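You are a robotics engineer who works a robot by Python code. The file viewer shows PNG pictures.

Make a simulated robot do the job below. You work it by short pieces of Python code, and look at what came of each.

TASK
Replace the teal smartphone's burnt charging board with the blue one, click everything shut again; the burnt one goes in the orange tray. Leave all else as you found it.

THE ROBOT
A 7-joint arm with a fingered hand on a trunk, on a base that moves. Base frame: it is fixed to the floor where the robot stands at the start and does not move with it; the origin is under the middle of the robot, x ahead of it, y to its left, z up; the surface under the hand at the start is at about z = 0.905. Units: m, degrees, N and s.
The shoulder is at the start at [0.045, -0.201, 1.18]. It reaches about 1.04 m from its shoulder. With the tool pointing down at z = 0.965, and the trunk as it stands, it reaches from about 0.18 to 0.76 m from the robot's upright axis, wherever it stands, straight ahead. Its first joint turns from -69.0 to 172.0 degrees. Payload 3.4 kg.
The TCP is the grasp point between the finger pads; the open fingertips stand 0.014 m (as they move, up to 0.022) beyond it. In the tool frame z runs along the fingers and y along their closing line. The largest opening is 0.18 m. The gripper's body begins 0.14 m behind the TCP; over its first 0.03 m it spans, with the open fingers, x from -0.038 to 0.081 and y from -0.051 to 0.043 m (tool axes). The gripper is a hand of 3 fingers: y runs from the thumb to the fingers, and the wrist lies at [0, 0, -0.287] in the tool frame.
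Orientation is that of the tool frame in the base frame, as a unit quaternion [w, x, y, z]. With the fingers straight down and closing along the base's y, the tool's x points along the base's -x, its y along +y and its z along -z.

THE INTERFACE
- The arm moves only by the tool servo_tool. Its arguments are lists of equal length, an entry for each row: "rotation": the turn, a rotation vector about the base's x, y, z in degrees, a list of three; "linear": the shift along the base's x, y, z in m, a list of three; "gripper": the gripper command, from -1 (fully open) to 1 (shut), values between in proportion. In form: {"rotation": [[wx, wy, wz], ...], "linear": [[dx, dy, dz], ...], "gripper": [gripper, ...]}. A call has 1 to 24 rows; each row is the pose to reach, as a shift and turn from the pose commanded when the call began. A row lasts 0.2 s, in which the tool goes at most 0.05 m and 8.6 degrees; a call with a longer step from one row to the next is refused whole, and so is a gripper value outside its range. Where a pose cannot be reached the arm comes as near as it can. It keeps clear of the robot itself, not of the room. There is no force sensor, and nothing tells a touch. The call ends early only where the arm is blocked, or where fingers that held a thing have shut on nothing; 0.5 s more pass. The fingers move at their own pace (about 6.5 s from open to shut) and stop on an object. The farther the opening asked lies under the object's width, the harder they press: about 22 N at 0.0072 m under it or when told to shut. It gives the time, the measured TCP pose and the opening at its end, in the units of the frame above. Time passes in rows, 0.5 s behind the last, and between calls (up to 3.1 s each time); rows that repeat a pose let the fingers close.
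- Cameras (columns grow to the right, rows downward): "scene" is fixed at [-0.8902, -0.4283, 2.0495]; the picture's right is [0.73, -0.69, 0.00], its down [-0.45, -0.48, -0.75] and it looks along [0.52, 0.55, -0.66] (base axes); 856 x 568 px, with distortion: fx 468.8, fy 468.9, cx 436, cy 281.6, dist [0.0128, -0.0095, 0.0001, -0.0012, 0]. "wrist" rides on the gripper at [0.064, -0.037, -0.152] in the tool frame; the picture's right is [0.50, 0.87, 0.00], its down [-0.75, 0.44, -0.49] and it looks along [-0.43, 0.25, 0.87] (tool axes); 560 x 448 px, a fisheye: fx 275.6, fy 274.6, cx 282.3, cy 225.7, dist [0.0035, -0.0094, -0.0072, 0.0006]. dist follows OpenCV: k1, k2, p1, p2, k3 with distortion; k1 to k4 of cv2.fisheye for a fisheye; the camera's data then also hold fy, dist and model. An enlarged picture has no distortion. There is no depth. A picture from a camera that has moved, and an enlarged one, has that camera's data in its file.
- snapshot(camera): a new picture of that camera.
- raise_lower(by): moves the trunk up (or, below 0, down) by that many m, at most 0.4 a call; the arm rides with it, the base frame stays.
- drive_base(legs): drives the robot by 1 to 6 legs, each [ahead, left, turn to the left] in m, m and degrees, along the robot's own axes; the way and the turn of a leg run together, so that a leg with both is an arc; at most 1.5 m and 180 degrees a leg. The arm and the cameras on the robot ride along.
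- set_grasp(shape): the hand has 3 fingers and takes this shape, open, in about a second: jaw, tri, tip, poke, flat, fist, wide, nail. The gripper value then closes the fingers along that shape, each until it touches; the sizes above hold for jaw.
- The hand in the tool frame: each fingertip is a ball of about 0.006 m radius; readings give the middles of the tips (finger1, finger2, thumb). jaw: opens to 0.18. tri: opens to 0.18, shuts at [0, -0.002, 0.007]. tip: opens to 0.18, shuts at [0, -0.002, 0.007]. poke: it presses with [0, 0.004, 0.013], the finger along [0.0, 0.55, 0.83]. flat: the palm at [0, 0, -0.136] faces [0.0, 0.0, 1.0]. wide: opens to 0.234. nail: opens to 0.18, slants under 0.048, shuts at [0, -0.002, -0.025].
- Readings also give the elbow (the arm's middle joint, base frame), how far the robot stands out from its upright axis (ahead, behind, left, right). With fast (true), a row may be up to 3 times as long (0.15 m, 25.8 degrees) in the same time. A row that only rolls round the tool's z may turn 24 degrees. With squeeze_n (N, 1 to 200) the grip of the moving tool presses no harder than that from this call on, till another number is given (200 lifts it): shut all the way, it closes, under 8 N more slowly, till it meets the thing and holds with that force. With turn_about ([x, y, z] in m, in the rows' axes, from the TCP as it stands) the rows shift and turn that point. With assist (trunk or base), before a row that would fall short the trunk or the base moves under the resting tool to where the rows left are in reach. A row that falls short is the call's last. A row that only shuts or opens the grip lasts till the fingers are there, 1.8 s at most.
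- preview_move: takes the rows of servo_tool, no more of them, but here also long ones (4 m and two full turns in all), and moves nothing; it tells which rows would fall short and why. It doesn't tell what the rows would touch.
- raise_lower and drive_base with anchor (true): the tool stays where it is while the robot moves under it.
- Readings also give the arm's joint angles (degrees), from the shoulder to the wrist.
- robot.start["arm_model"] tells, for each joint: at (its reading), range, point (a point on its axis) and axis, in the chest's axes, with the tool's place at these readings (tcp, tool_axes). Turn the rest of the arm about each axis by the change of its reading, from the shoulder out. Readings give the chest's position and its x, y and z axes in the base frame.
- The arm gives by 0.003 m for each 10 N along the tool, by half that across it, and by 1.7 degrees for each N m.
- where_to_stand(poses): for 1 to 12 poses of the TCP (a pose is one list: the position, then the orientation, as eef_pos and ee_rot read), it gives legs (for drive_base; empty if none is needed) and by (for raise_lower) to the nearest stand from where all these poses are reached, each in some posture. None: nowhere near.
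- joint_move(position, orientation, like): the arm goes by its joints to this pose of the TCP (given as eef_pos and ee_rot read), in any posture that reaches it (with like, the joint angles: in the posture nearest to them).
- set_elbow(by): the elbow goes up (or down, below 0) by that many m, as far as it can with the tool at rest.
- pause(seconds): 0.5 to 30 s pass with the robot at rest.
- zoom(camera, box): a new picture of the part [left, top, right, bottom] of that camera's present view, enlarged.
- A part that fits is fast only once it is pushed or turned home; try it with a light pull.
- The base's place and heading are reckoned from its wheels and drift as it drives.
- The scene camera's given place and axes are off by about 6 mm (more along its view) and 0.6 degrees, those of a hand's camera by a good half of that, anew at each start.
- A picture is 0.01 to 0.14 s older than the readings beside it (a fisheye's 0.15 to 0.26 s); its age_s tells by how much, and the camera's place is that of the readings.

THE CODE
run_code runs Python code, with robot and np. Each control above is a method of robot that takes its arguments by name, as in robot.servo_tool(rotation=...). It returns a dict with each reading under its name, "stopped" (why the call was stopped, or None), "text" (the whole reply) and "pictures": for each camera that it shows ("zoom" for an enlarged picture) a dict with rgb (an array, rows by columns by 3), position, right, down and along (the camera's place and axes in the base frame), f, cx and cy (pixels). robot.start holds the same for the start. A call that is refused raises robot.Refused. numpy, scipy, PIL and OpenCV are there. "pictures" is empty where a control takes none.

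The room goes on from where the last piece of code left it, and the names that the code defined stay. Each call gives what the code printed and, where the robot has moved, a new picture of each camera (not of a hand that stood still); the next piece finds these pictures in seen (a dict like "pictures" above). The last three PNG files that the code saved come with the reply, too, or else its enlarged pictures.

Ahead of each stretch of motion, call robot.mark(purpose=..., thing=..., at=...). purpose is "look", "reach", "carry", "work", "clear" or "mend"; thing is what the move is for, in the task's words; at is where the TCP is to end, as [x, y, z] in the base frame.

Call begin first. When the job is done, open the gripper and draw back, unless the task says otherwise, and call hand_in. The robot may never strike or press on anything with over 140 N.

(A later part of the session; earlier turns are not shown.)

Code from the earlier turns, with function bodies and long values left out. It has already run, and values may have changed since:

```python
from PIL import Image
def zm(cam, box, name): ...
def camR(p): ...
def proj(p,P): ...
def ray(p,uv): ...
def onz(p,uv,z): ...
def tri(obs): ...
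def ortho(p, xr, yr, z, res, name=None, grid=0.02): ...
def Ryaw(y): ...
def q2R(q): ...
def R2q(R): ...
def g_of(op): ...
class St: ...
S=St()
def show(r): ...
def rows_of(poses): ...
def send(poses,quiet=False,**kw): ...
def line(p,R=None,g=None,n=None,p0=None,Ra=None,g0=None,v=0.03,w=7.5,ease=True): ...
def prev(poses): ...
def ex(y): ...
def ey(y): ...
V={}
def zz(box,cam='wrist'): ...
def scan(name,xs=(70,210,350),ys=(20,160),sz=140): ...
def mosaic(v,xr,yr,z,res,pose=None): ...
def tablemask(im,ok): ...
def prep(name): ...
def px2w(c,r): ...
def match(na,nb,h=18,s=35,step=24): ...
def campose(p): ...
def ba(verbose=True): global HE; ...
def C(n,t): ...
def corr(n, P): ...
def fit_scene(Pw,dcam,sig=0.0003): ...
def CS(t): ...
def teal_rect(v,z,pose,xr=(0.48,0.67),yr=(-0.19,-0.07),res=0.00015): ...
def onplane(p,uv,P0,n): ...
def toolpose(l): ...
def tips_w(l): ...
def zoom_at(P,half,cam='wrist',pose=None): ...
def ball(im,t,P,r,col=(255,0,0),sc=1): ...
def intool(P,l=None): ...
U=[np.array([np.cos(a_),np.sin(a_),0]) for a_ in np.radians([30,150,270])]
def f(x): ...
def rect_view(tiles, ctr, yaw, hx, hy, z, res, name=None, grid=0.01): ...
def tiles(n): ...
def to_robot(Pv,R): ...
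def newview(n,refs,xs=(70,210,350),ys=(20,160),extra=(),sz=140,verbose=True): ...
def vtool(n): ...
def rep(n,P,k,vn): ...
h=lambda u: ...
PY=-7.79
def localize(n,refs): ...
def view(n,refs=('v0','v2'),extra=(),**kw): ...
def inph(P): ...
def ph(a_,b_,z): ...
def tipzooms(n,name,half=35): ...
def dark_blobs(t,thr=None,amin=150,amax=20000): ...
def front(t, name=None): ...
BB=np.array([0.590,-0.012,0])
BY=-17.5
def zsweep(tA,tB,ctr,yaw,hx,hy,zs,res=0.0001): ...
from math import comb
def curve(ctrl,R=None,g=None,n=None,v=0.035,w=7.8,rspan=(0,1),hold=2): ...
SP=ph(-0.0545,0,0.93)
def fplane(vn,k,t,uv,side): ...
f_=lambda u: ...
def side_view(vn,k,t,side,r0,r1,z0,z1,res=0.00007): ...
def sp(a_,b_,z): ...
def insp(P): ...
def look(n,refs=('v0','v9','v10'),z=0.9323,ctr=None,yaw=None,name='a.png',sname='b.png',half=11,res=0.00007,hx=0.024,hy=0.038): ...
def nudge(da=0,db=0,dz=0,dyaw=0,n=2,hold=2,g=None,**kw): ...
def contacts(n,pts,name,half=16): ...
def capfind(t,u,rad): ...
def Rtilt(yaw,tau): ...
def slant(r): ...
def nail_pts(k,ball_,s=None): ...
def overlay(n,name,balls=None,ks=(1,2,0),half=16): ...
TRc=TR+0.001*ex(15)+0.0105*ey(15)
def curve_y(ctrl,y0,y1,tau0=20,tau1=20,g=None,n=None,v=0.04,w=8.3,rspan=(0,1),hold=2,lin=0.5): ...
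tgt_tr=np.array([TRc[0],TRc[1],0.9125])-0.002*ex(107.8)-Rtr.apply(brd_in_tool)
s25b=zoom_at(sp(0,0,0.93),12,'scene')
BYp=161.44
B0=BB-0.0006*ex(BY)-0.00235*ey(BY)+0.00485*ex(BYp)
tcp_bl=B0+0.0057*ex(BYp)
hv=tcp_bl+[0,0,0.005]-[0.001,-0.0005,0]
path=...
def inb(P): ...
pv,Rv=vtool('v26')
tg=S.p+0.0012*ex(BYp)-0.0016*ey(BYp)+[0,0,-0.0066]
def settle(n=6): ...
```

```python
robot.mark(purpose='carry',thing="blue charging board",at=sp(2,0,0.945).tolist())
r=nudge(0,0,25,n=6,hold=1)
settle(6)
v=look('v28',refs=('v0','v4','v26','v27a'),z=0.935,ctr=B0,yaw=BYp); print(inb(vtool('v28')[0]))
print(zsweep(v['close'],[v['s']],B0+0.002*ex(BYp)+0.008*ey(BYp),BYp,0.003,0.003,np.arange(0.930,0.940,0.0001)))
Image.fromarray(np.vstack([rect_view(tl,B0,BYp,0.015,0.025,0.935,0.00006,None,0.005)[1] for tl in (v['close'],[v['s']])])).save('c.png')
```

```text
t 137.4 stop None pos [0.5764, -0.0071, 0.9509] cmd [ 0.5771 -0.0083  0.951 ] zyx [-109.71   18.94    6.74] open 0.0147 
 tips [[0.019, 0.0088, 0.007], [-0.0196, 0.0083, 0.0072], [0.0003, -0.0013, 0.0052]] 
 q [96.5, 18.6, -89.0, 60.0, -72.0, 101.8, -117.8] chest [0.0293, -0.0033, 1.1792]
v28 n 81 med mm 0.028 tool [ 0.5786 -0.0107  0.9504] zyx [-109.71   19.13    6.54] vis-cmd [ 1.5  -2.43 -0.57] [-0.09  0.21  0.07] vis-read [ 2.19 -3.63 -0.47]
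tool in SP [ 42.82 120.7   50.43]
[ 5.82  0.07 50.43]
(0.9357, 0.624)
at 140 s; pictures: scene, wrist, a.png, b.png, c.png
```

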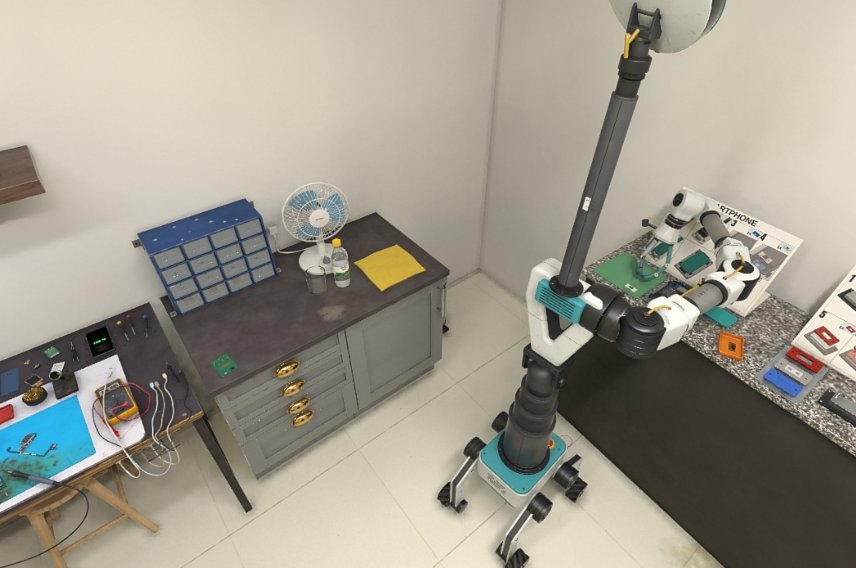

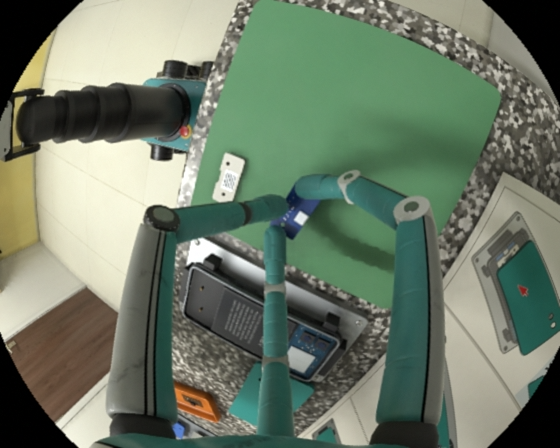

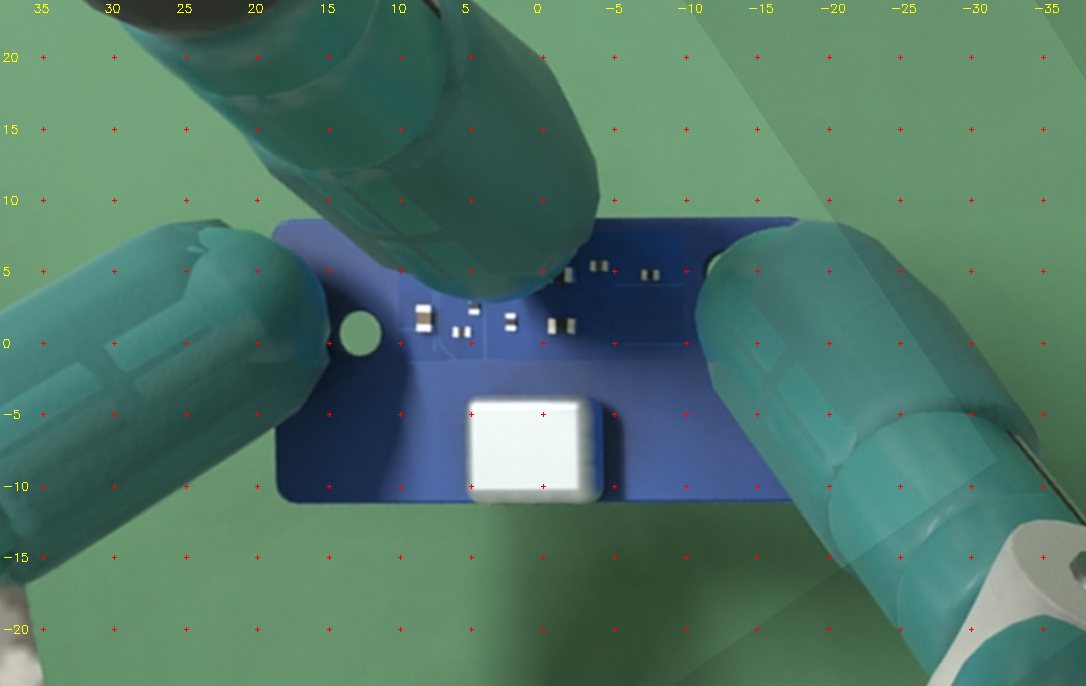

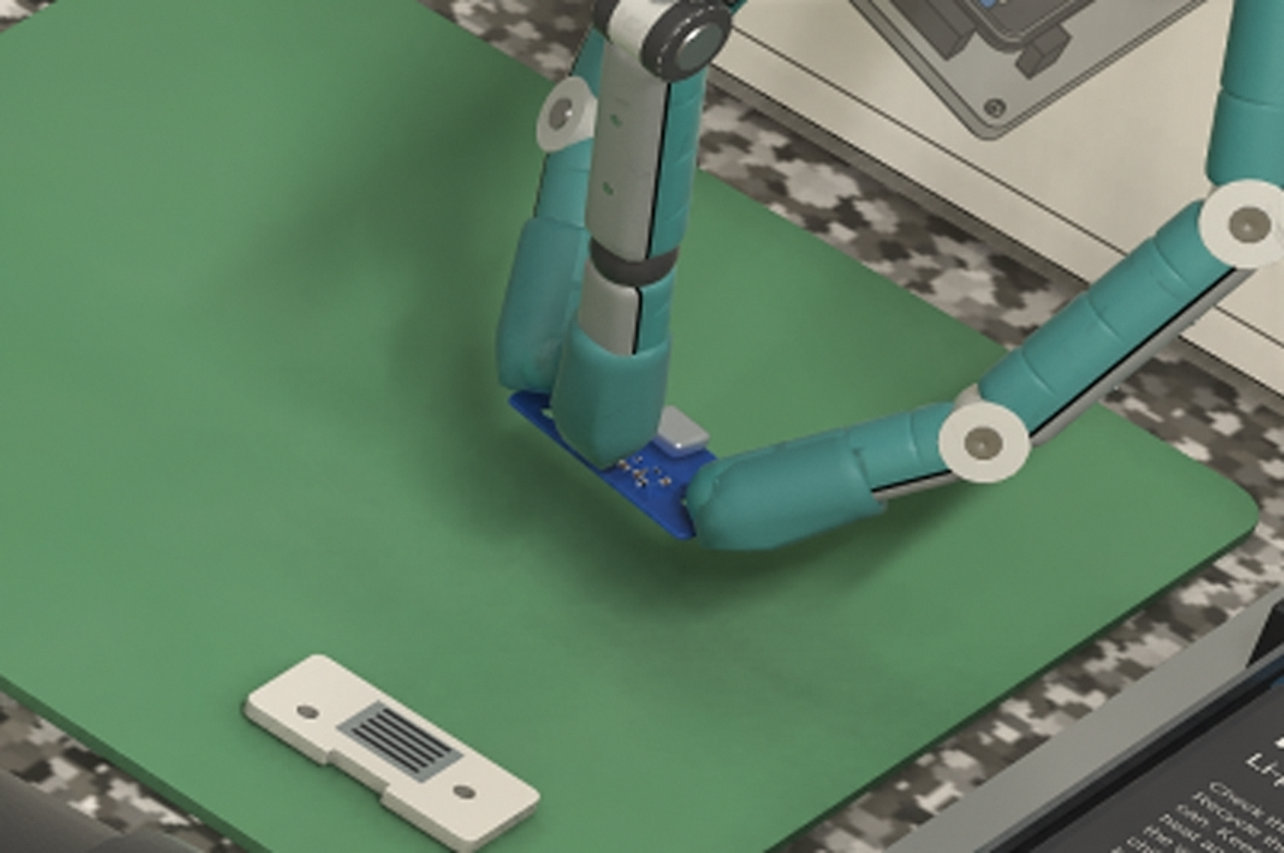

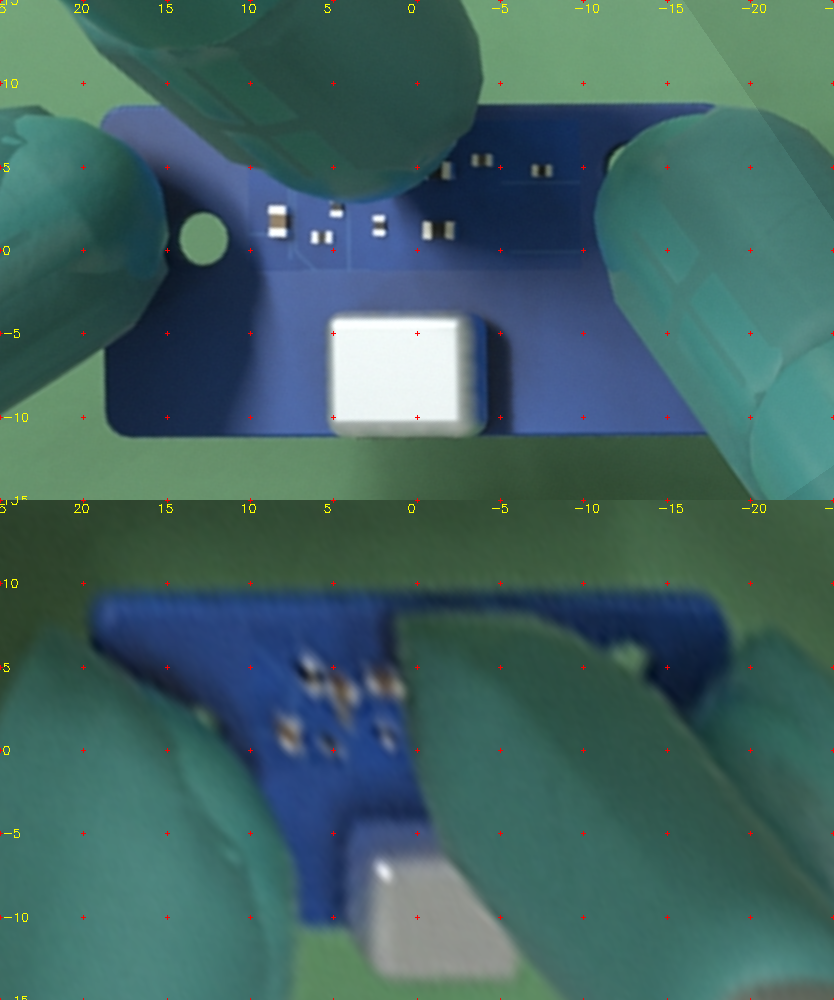

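```python
tg=sp(2.3,0.07,0.9514)-[0.0008,-0.0005,0.0]
n=23; e=0.1; P=np.array([S.p,S.p+[0,0,0.03],tg+[0,0,0.04],tg+[0,0,0.025],tg]); path=[]
y0,y1=BYp+90-0.1,PY+90-0.4
for i in range(1,n+1):
    t=i/n; s=3*t*t-2*t**3; vm=1/(1-e); u=vm*t*t/(2*e) if t<e else (1-vm*(1-t)**2/(2*e) if t>1-e else vm*(t-e/2))
    path.append((sum(comb(4,j)*s**j*(1-s)**(4-j)*P[j] for j in range(5)),Rtilt(y0+(y1-y0)*u,20),1.0))
path.append(path[-1])
txt=robot.preview_move(**rows_of(path))['text']; print(txt)
if txt.startswith('every row'):
    r=send(path); settle(8)
    v=look('v29',refs=('v0','v15','v22'),z=0.936)
    Image.fromarray(np.vstack([rect_view(tl,SP,PY,0.018,0.025,0.936,0.00006,None,0.005)[1] for tl in (v['close'],[v['s']])])).save('c.png')
```

```text
every row is in reach
fingertips at the last pose, as now bent (base frame): [[0.513, -0.142, 0.942], [0.518, -0.104, 0.942], [0.523, -0.124, 0.947]]
t 147.7 stop None pos [0.521, -0.1242, 0.9506] cmd [ 0.5213 -0.1243  0.9514] zyx [ 81.35 -19.88  -2.84] open 0.0147 
 tips [[0.019, 0.0088, 0.007], [-0.0196, 0.0083, 0.0072], [0.0003, -0.0013, 0.0052]] 
 q [106.9, 45.2, -93.8, 116.7, -100.3, 86.9, 79.8] chest [0.03, -0.0039, 1.1787]
v29 n 552 med mm 0.017 tool [ 0.5218 -0.1249  0.9502] zyx [ 81.41 -19.84  -2.83] vis-cmd [ 0.52 -0.68 -1.24] [ 0.1  -0.05  0.11] vis-read [ 0.81 -0.73 -0.44]
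tool in SP [ 2.04 -0.14 50.16]
at 151 s; pictures: scene, wrist, a.png, b.png, c.png
```

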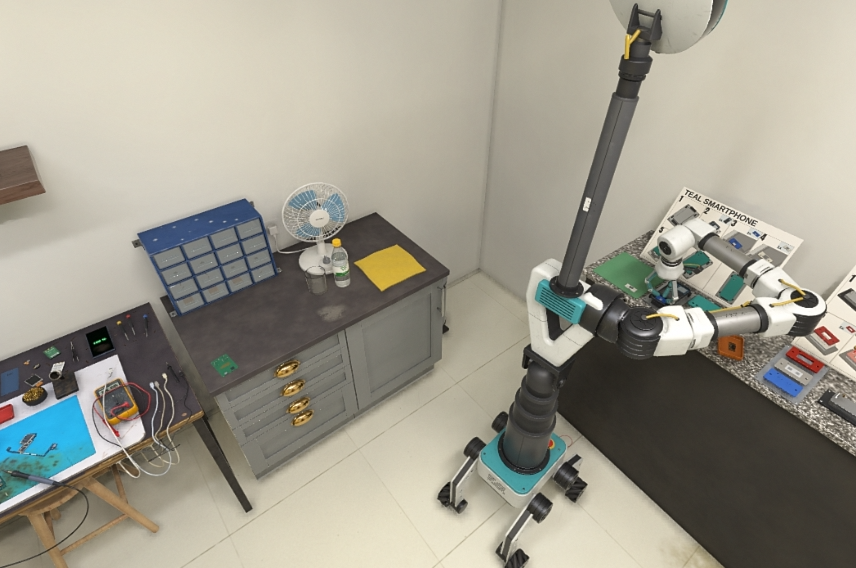

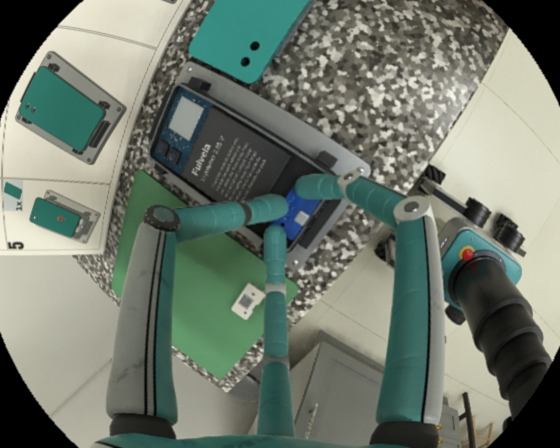

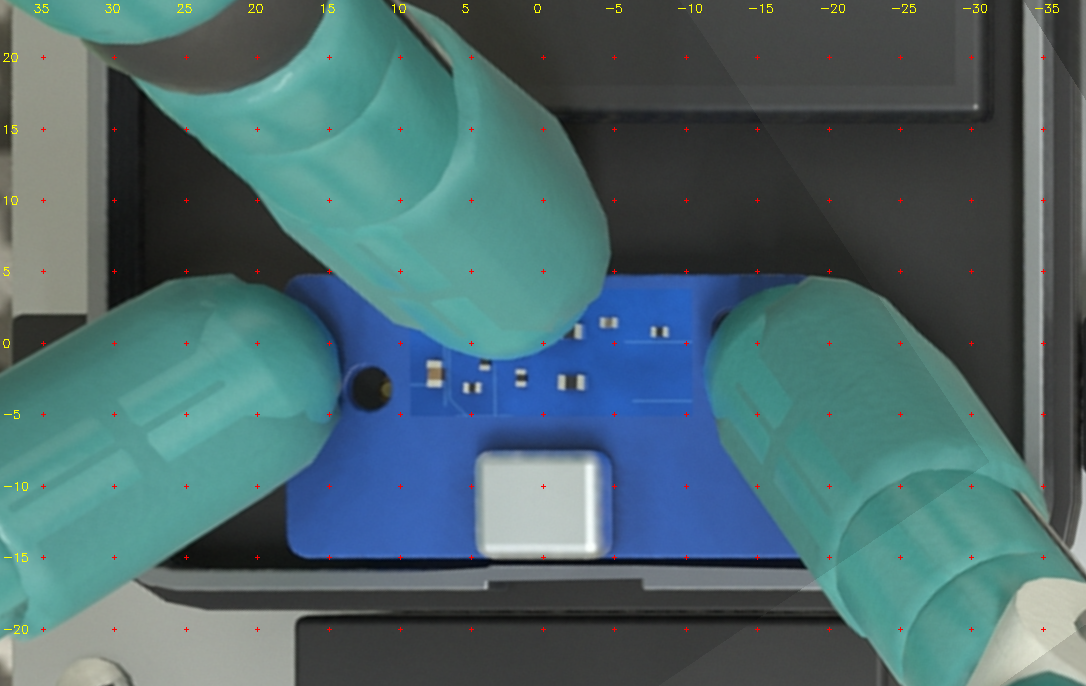

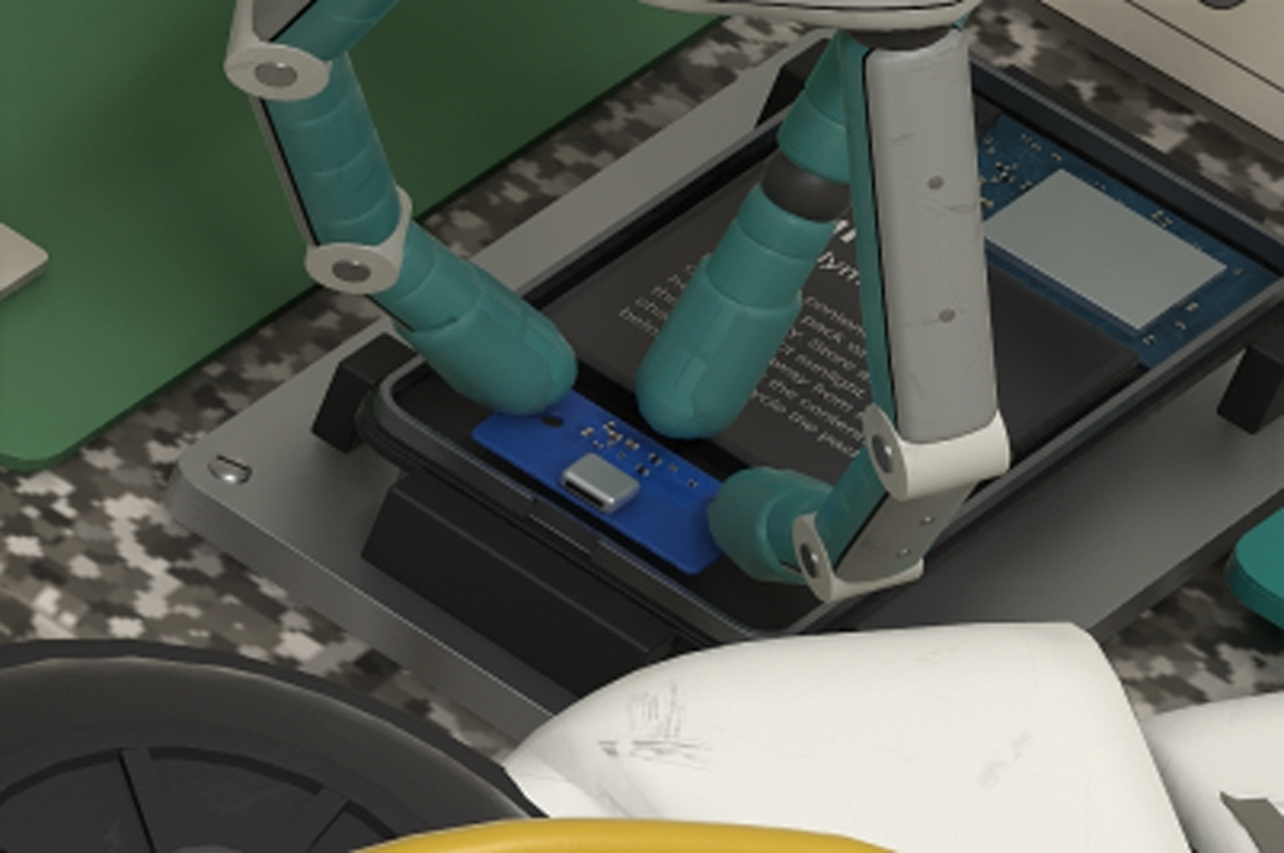

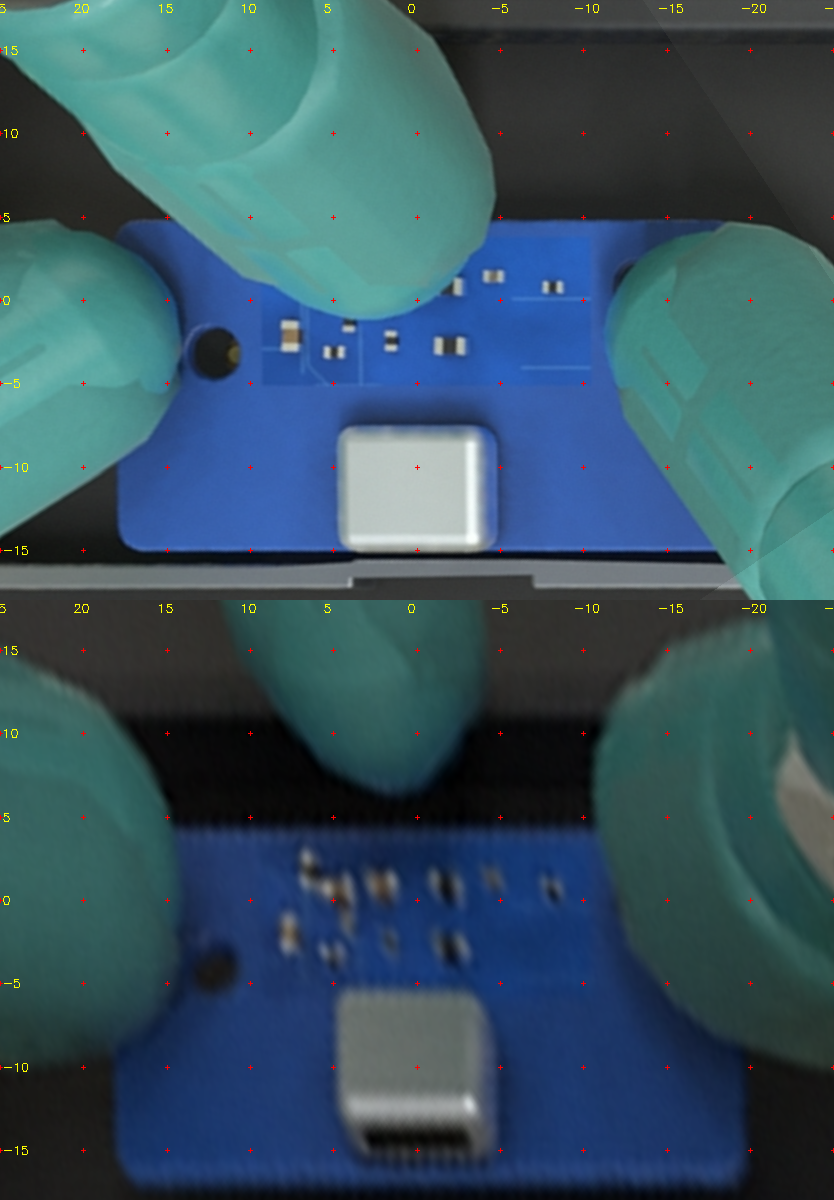

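```python
r=nudge(0.25,0.55,-2.2,n=3,hold=1); settle(4)
v=look('v30',refs=('v0','v22'),z=0.933)
```

```text
t 154.2 stop None pos [0.5214, -0.1228, 0.9498] cmd [ 0.5216 -0.1237  0.9492] zyx [ 81.35 -19.88  -2.84] open 0.0147 
 tips [[0.019, 0.0088, 0.007], [-0.0196, 0.0083, 0.0072], [0.0003, -0.0013, 0.0052]] 
 q [106.6, 45.1, -93.8, 116.6, -100.5, 86.7, 79.7] chest [0.0301, -0.0039, 1.1787]
v30 n 348 med mm 0.024 tool [ 0.5226 -0.1244  0.9482] zyx [ 81.4  -19.85  -2.82] vis-cmd [ 1.   -0.64 -1.03] [ 0.11 -0.05  0.11] vis-read [ 1.21 -1.59 -1.63]
tool in SP [ 2.76  0.5  48.17]
at 157 s; pictures: scene, wrist, a.png, b.png
```

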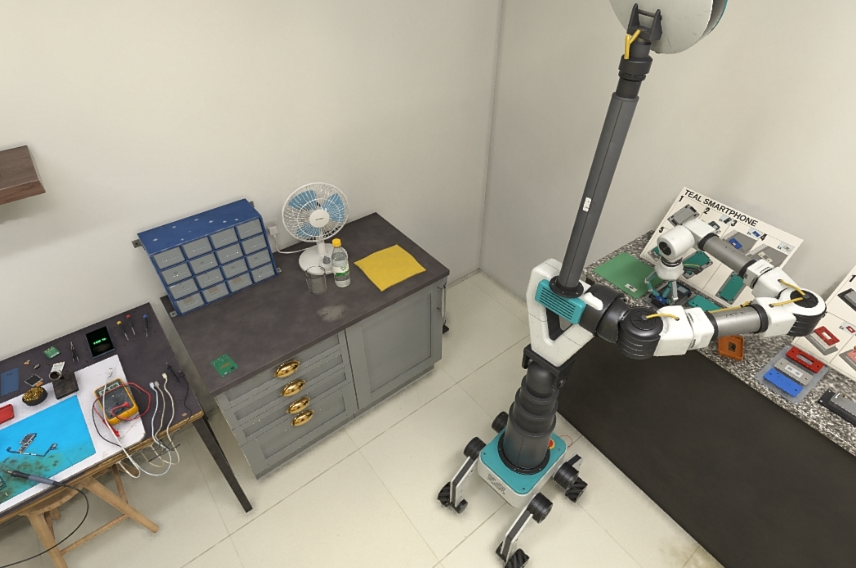

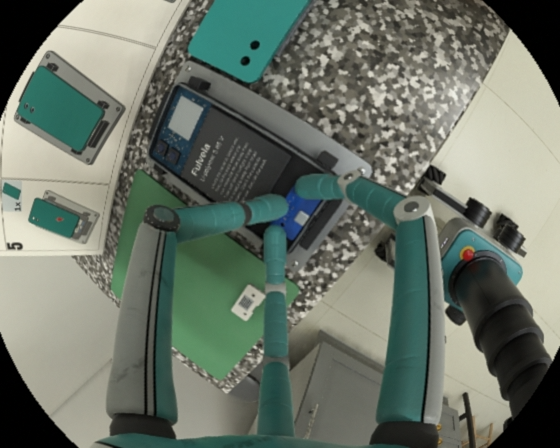

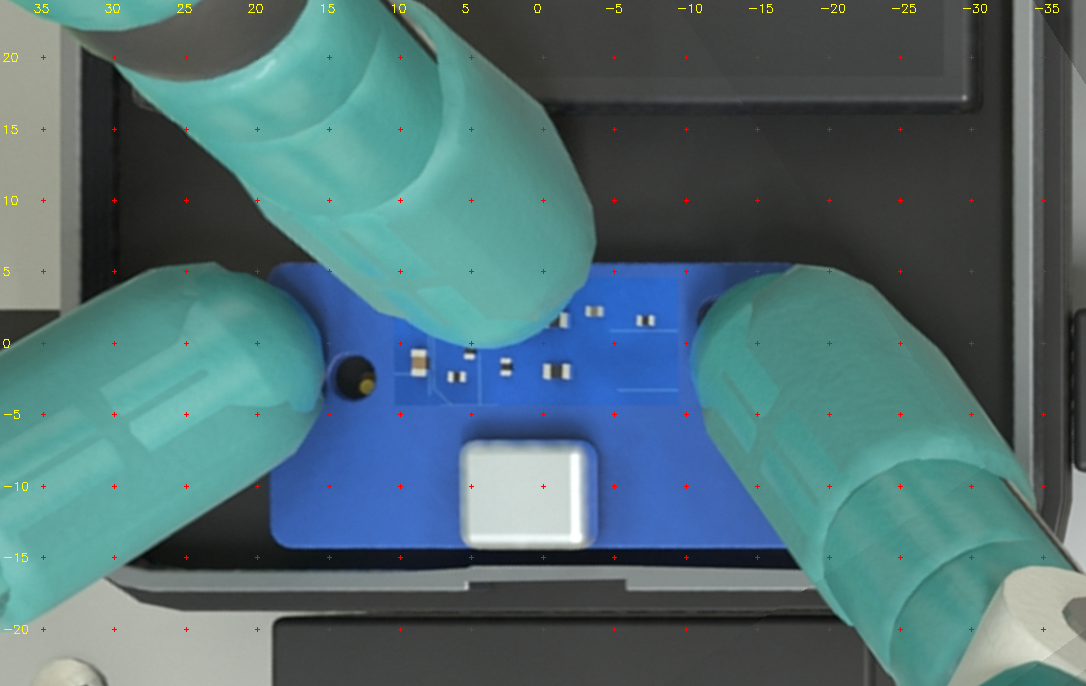

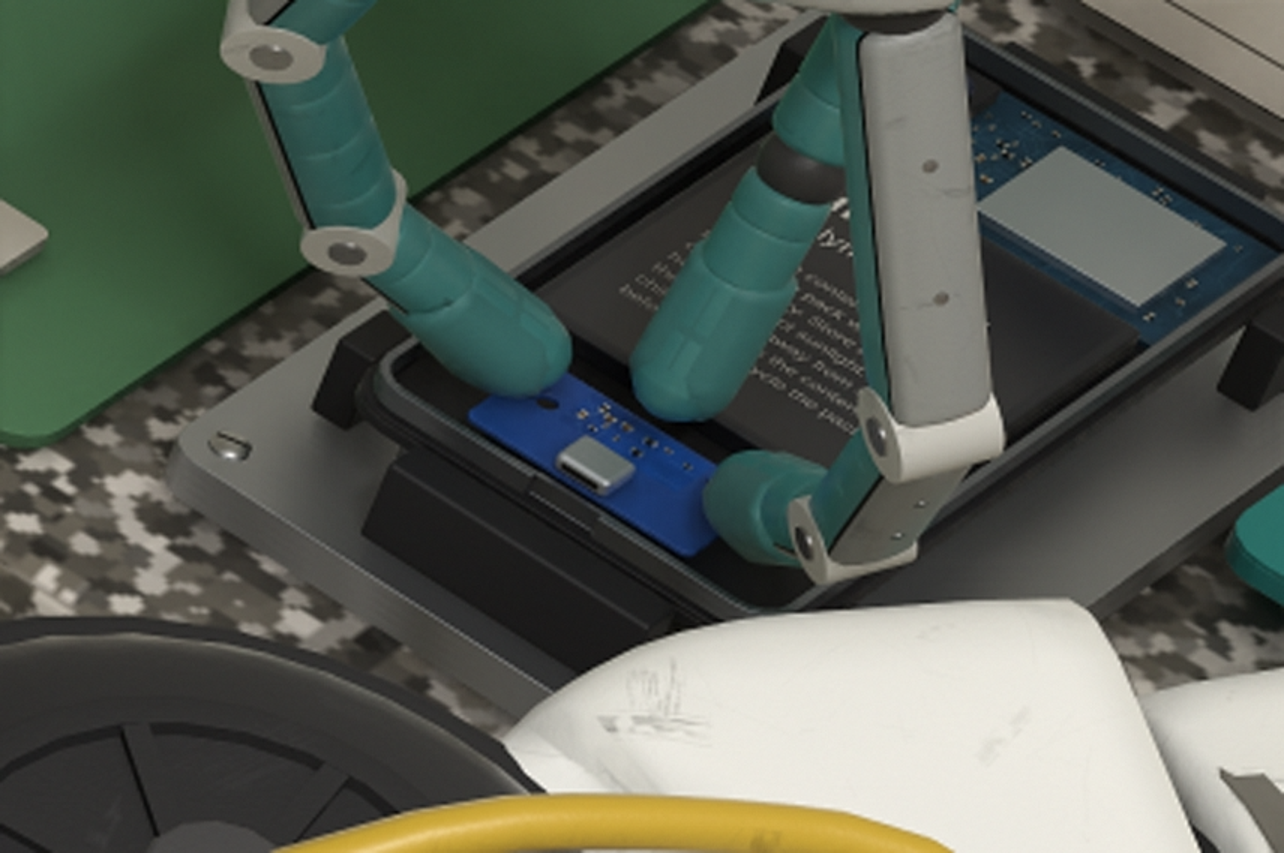

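```python
r=nudge(-0.45,-0.2,-3.2,n=4,hold=1); settle(4)
v=look('v31',refs=('v0','v22'),z=0.930)
Image.fromarray(np.vstack([rect_view(tl,SP,PY,0.018,0.025,0.930,0.00006,None,0.005)[1] for tl in ([v['s']],)])).save('c.png')
```

```text
t 160.3 stop None pos [0.5199, -0.1225, 0.9464] cmd [ 0.5211 -0.1239  0.946 ] zyx [ 81.35 -19.88  -2.84] open 0.0147 
 tips [[0.019, 0.0088, 0.007], [-0.0196, 0.0083, 0.0072], [0.0003, -0.0013, 0.0052]] 
 q [106.4, 45.1, -93.9, 116.7, -100.8, 86.6, 79.9] chest [0.03, -0.0039, 1.1787]
v31 n 354 med mm 0.019 tool [ 0.5222 -0.1242  0.9459] zyx [ 81.41 -19.84  -2.84] vis-cmd [ 1.07 -0.32 -0.13] [ 0.09 -0.05  0.11] vis-read [ 2.31 -1.7  -0.53]
tool in SP [ 2.34  0.63 45.87]
at 164 s; pictures: scene, wrist, a.png, b.png, c.png
```

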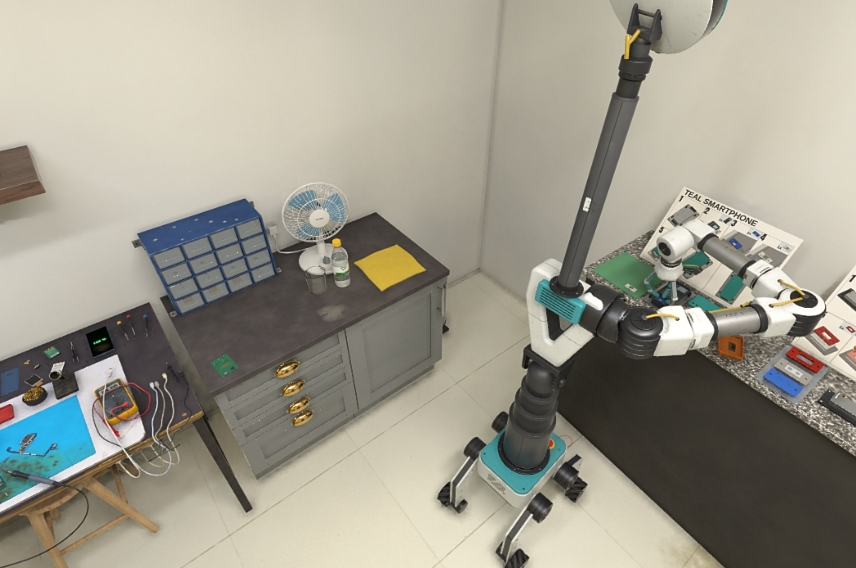

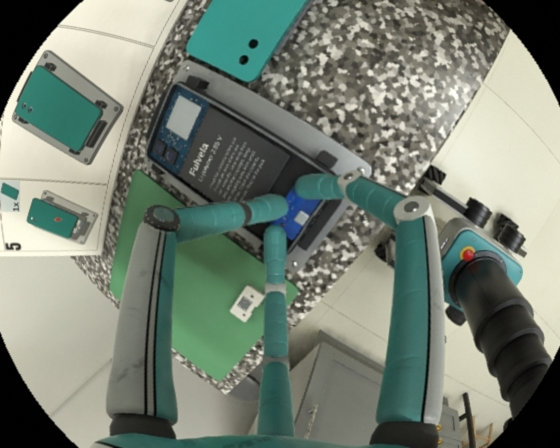

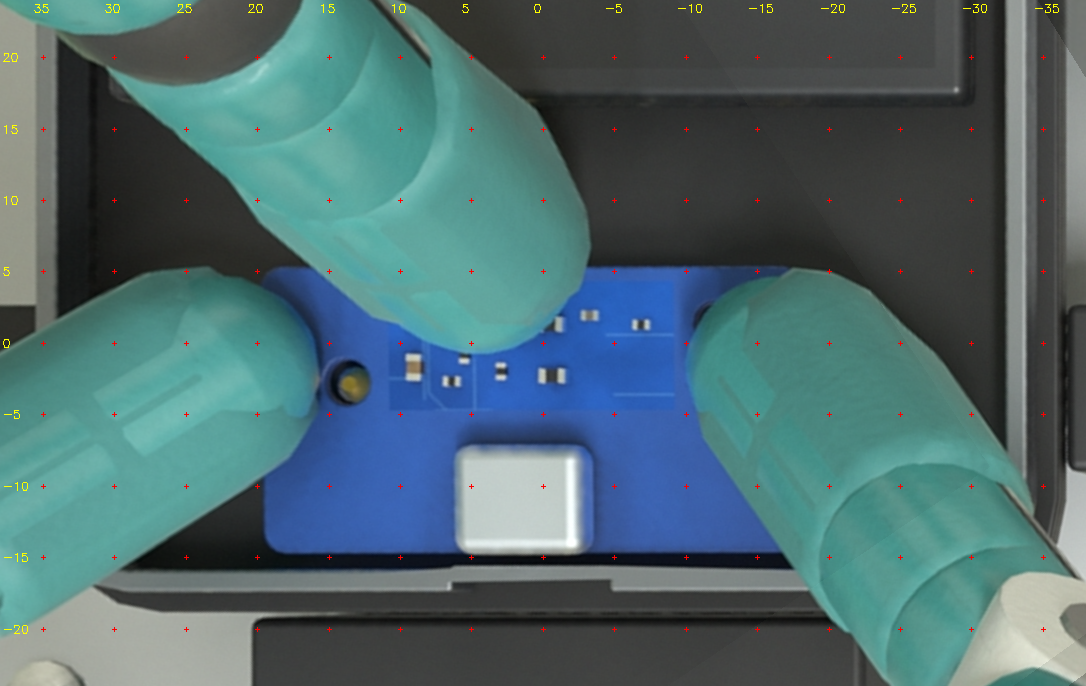

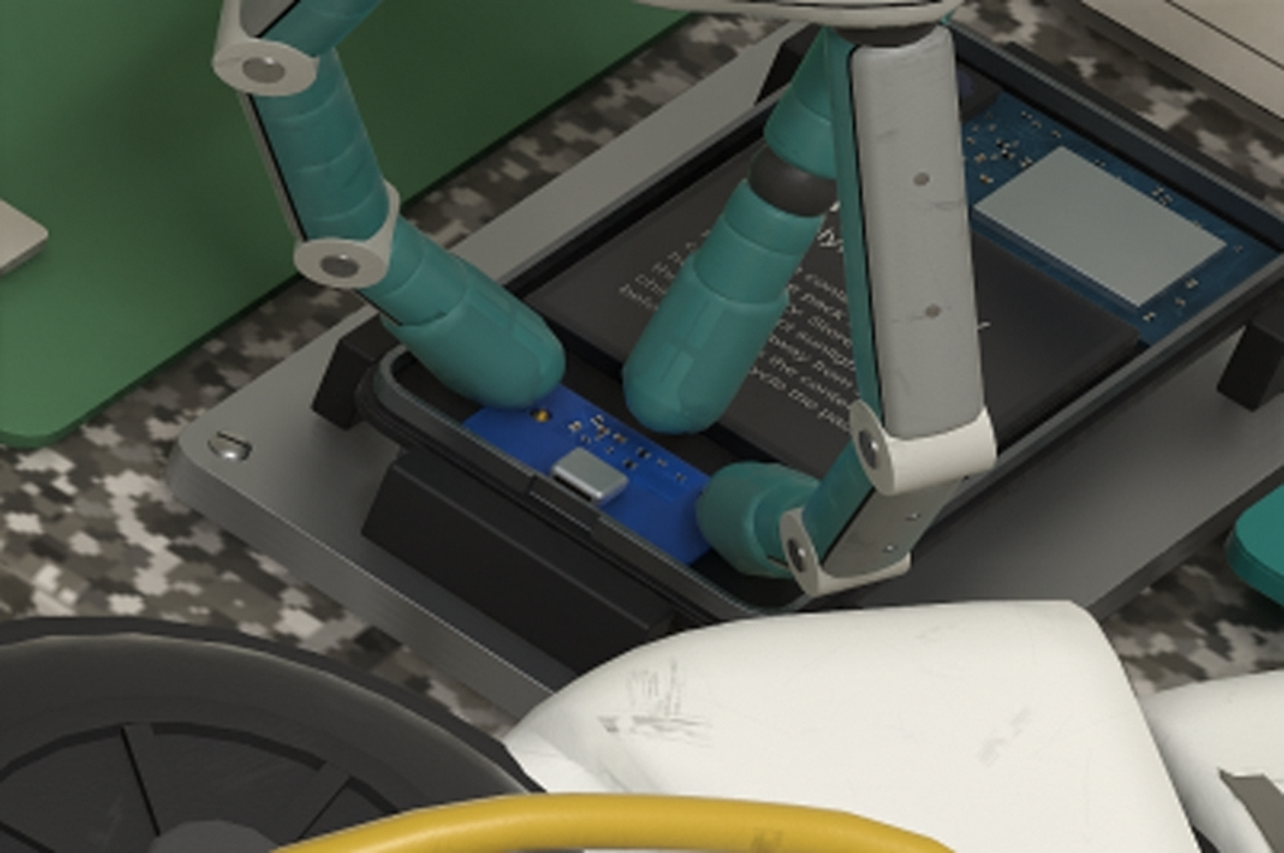

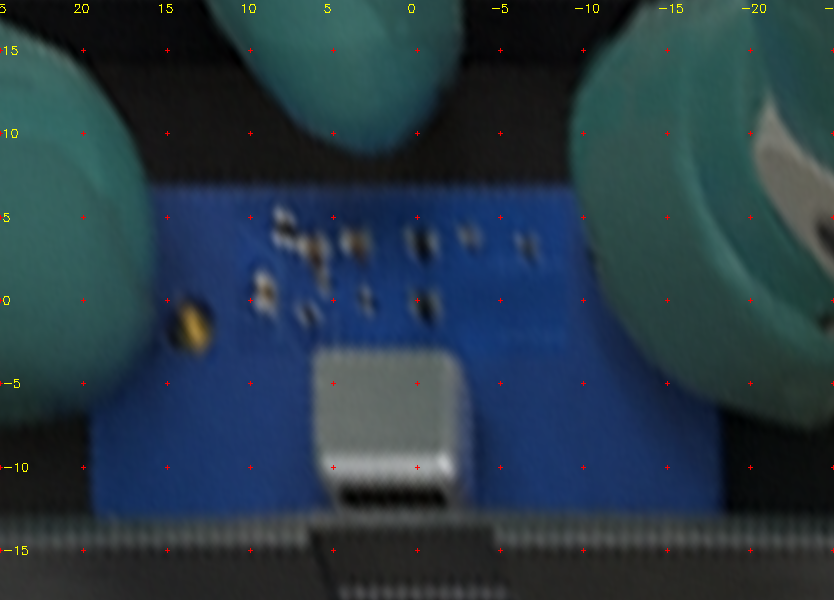

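```python
r=nudge(0,-0.1,-1.2,n=2,hold=0)
r=nudge(1.2,0,0,n=2,hold=0,squeeze_n=2.5)
robot.mark(purpose='clear',thing="blue charging board",at=(S.p+0.003*ex(PY)+[0,0,0.001]).tolist())
r=nudge(3.0,0,1.2,n=4,hold=4,g=g_of(0.040))
v=look('v32',refs=('v0','v22'),z=0.9282)
Image.fromarray(np.hstack([rect_view(tl,SP,PY,0.018,0.025,0.9282,0.00006,None,0.005)[1] for tl in ([V['v22']['s']],[v['s']])])).save('c.png')
```

```text
t 166.4 stop None pos [0.5205, -0.1229, 0.9457] cmd [ 0.5211 -0.124   0.9448] zyx [ 81.35 -19.88  -2.84] open 0.0147 
 tips [[0.0189, 0.0072, 0.0071], [-0.0196, 0.0083, 0.0072], [0.0003, -0.0013, 0.0052]] 
 q [106.3, 45.1, -94.0, 116.7, -100.9, 86.5, 80.0] chest [0.03, -0.0039, 1.1787]
t 167.4 stop None pos [0.5209, -0.1234, 0.9459] cmd [ 0.5223 -0.1241  0.9448] zyx [ 81.35 -19.88  -2.84] open 0.0151 
 tips [[0.0195, 0.0078, 0.0072], [-0.0196, 0.0083, 0.0072], [0.0001, -0.0032, 0.0062]] 
 q [106.3, 45.2, -94.0, 116.7, -100.9, 86.4, 79.8] chest [0.0299, -0.0038, 1.1787]
t 170.3 stop None pos [0.5236, -0.1242, 0.9459] cmd [ 0.5253 -0.1245  0.946 ] zyx [ 81.43 -19.79  -2.9 ] open 0.0409 
 tips [[0.0241, 0.0142, 0.0078], [-0.024, 0.0136, 0.0075], [0.0, -0.0264, 0.0076]] 
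 q [106.3, 45.1, -93.8, 116.0, -100.7, 86.6, 79.3] chest [0.0294, -0.0039, 1.1793]
v32 n 352 med mm 0.016 tool [ 0.5254 -0.1244  0.9466] zyx [ 81.43 -19.77  -2.79] vis-cmd [0.14 0.15 0.6 ] [0.13 0.03 0.13] vis-read [ 1.83 -0.2   0.7 ]
tool in SP [ 5.56  0.87 46.6 ]
at 170 s; pictures: scene, wrist, a.png, b.png, c.png
```

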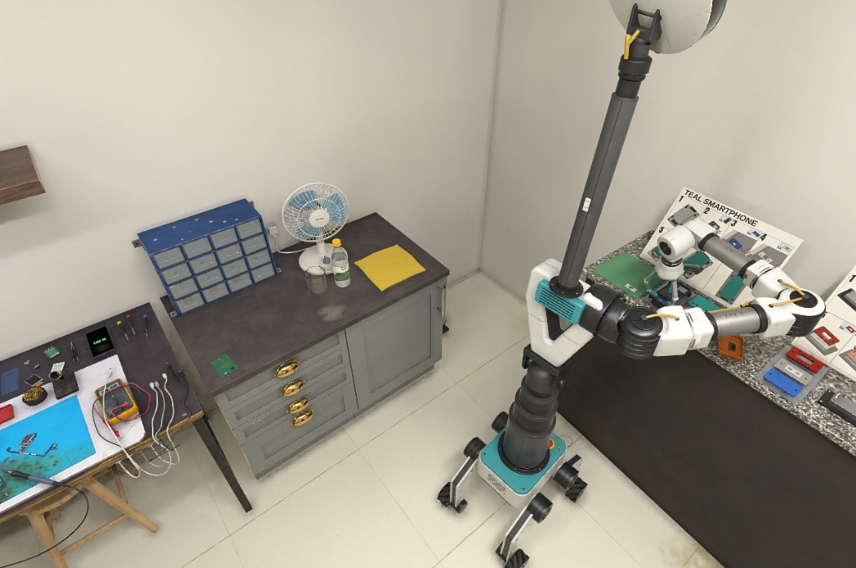

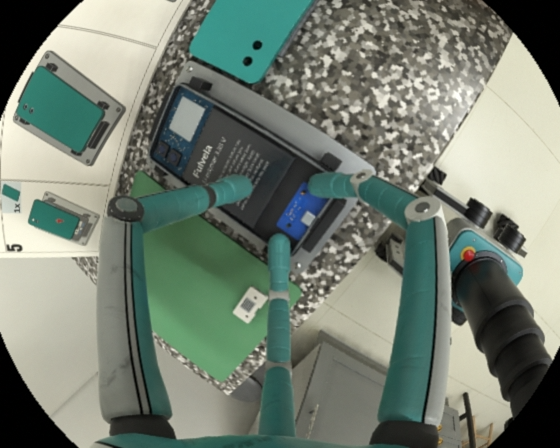

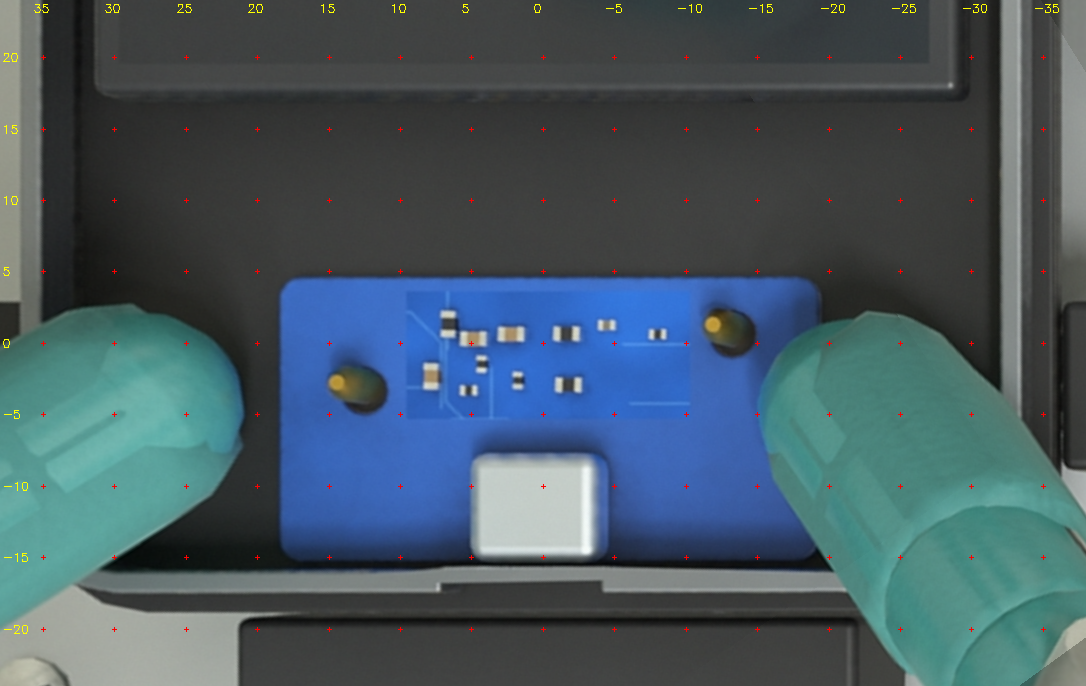

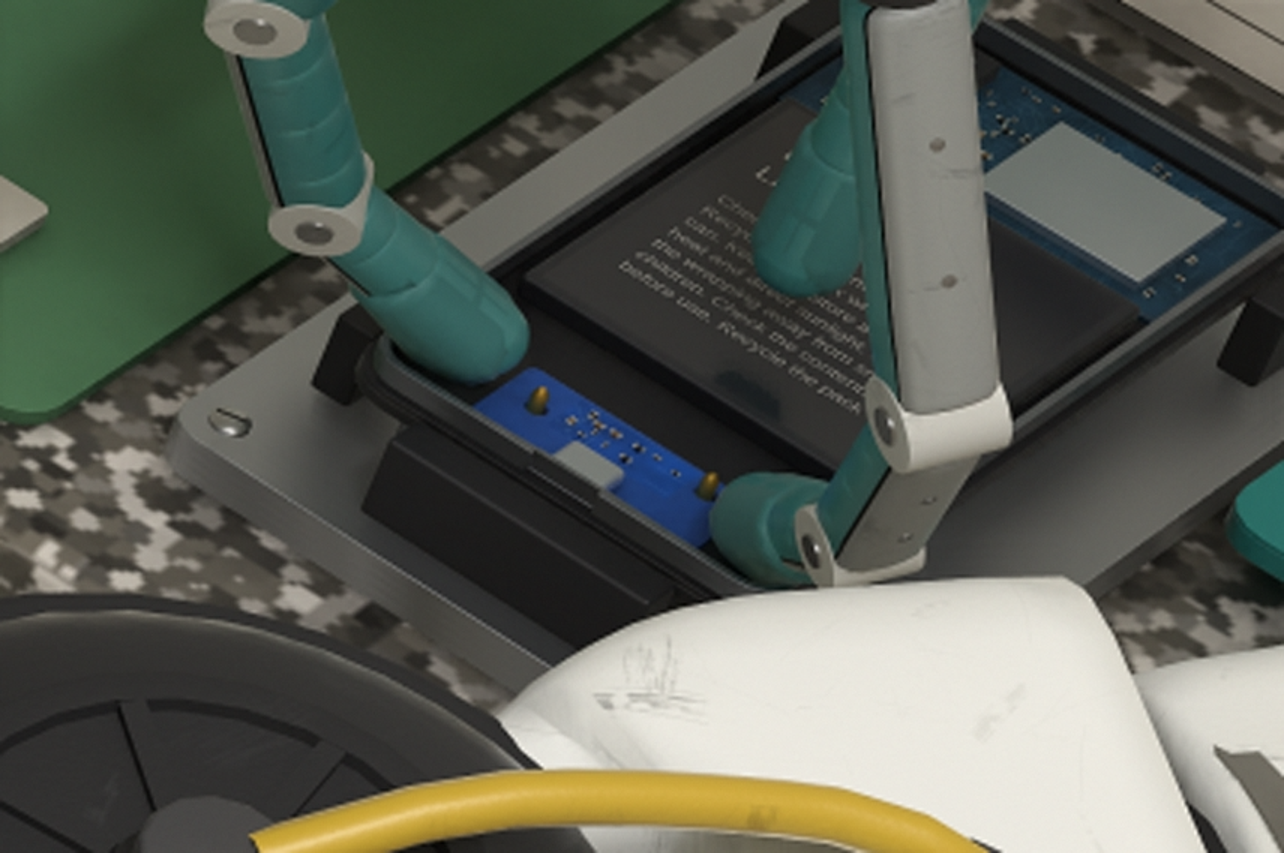

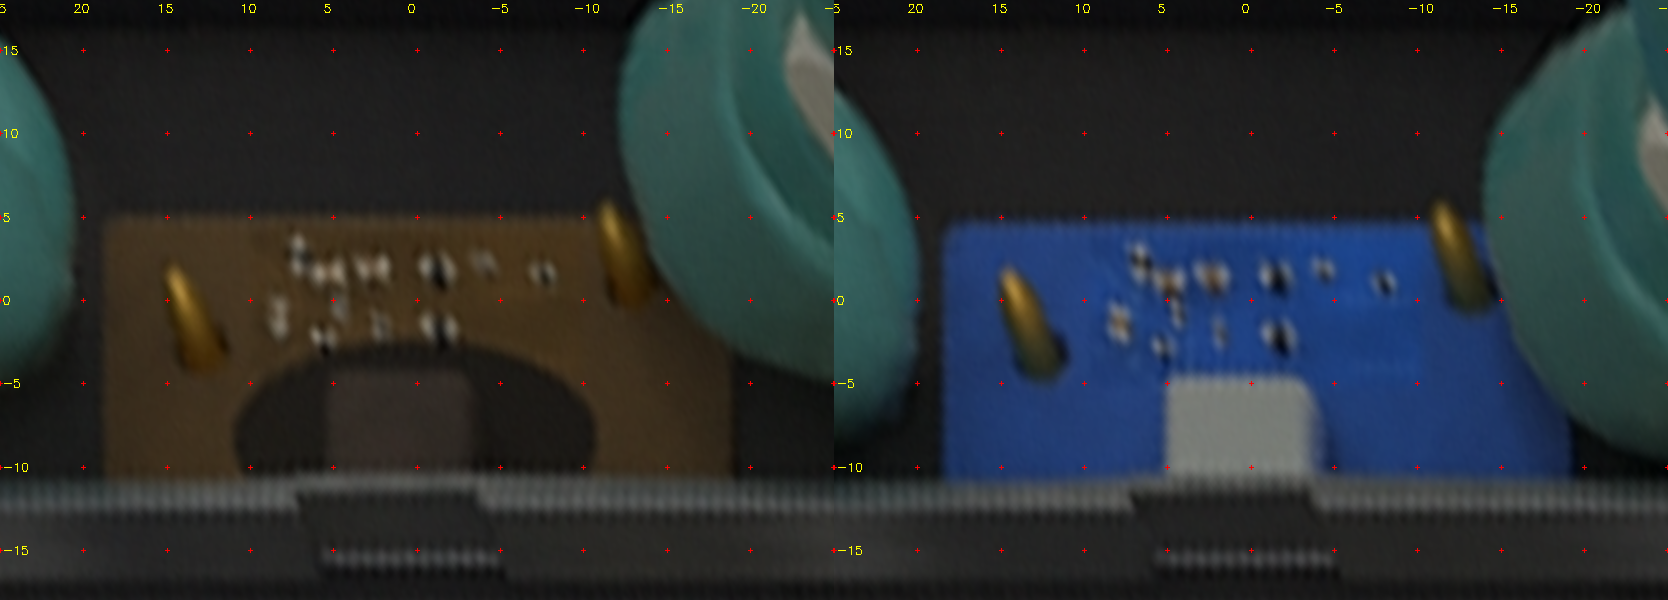

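```python
robot.mark(purpose='work',thing="blue charging board",at=(S.p+[0,0,-0.003]).tolist())
up=S.p-0.0006*ey(PY)+[0,0,0.005]
p=line(up,n=2); p+=[(up,S.R,g_of(0.031))]
r=send(p,squeeze_n=8)
r=nudge(0,0,-8.5,n=5,hold=2)
v=look('v33',refs=('v0','v22'),z=0.9282)
```

```text
t 172.1 stop None pos [0.524, -0.1244, 0.9513] cmd [ 0.5252 -0.1251  0.951 ] zyx [ 81.45 -19.71  -2.81] open 0.0304 
 tips [[0.0186, 0.0107, 0.0068], [-0.019, 0.0115, 0.0066], [-0.0002, -0.0219, 0.0082]] 
 q [106.6, 45.2, -93.6, 116.1, -100.3, 86.9, 79.2] chest [0.0295, -0.0046, 1.1792]
t 173.8 stop None pos [0.5229, -0.1243, 0.9456] cmd [ 0.5252 -0.1251  0.9425] zyx [ 81.38 -19.74  -2.66] open 0.0303 
 tips [[0.0187, 0.0093, 0.0069], [-0.0192, 0.0098, 0.0073], [-0.0002, -0.0219, 0.0082]] 
 q [106.0, 45.2, -93.7, 116.1, -101.0, 86.5, 79.2] chest [0.0275, -0.0048, 1.1794]
v33 n 350 med mm 0.015 tool [ 0.5252 -0.1254  0.9454] zyx [ 81.42 -19.89  -2.77] vis-cmd [-0.01 -0.22  2.94] [ 0.16 -0.1   0.12] vis-read [ 2.3  -1.06 -0.16]
tool in SP [ 5.46 -0.11 45.44]
at 174 s; pictures: scene, wrist, a.png, b.png
```

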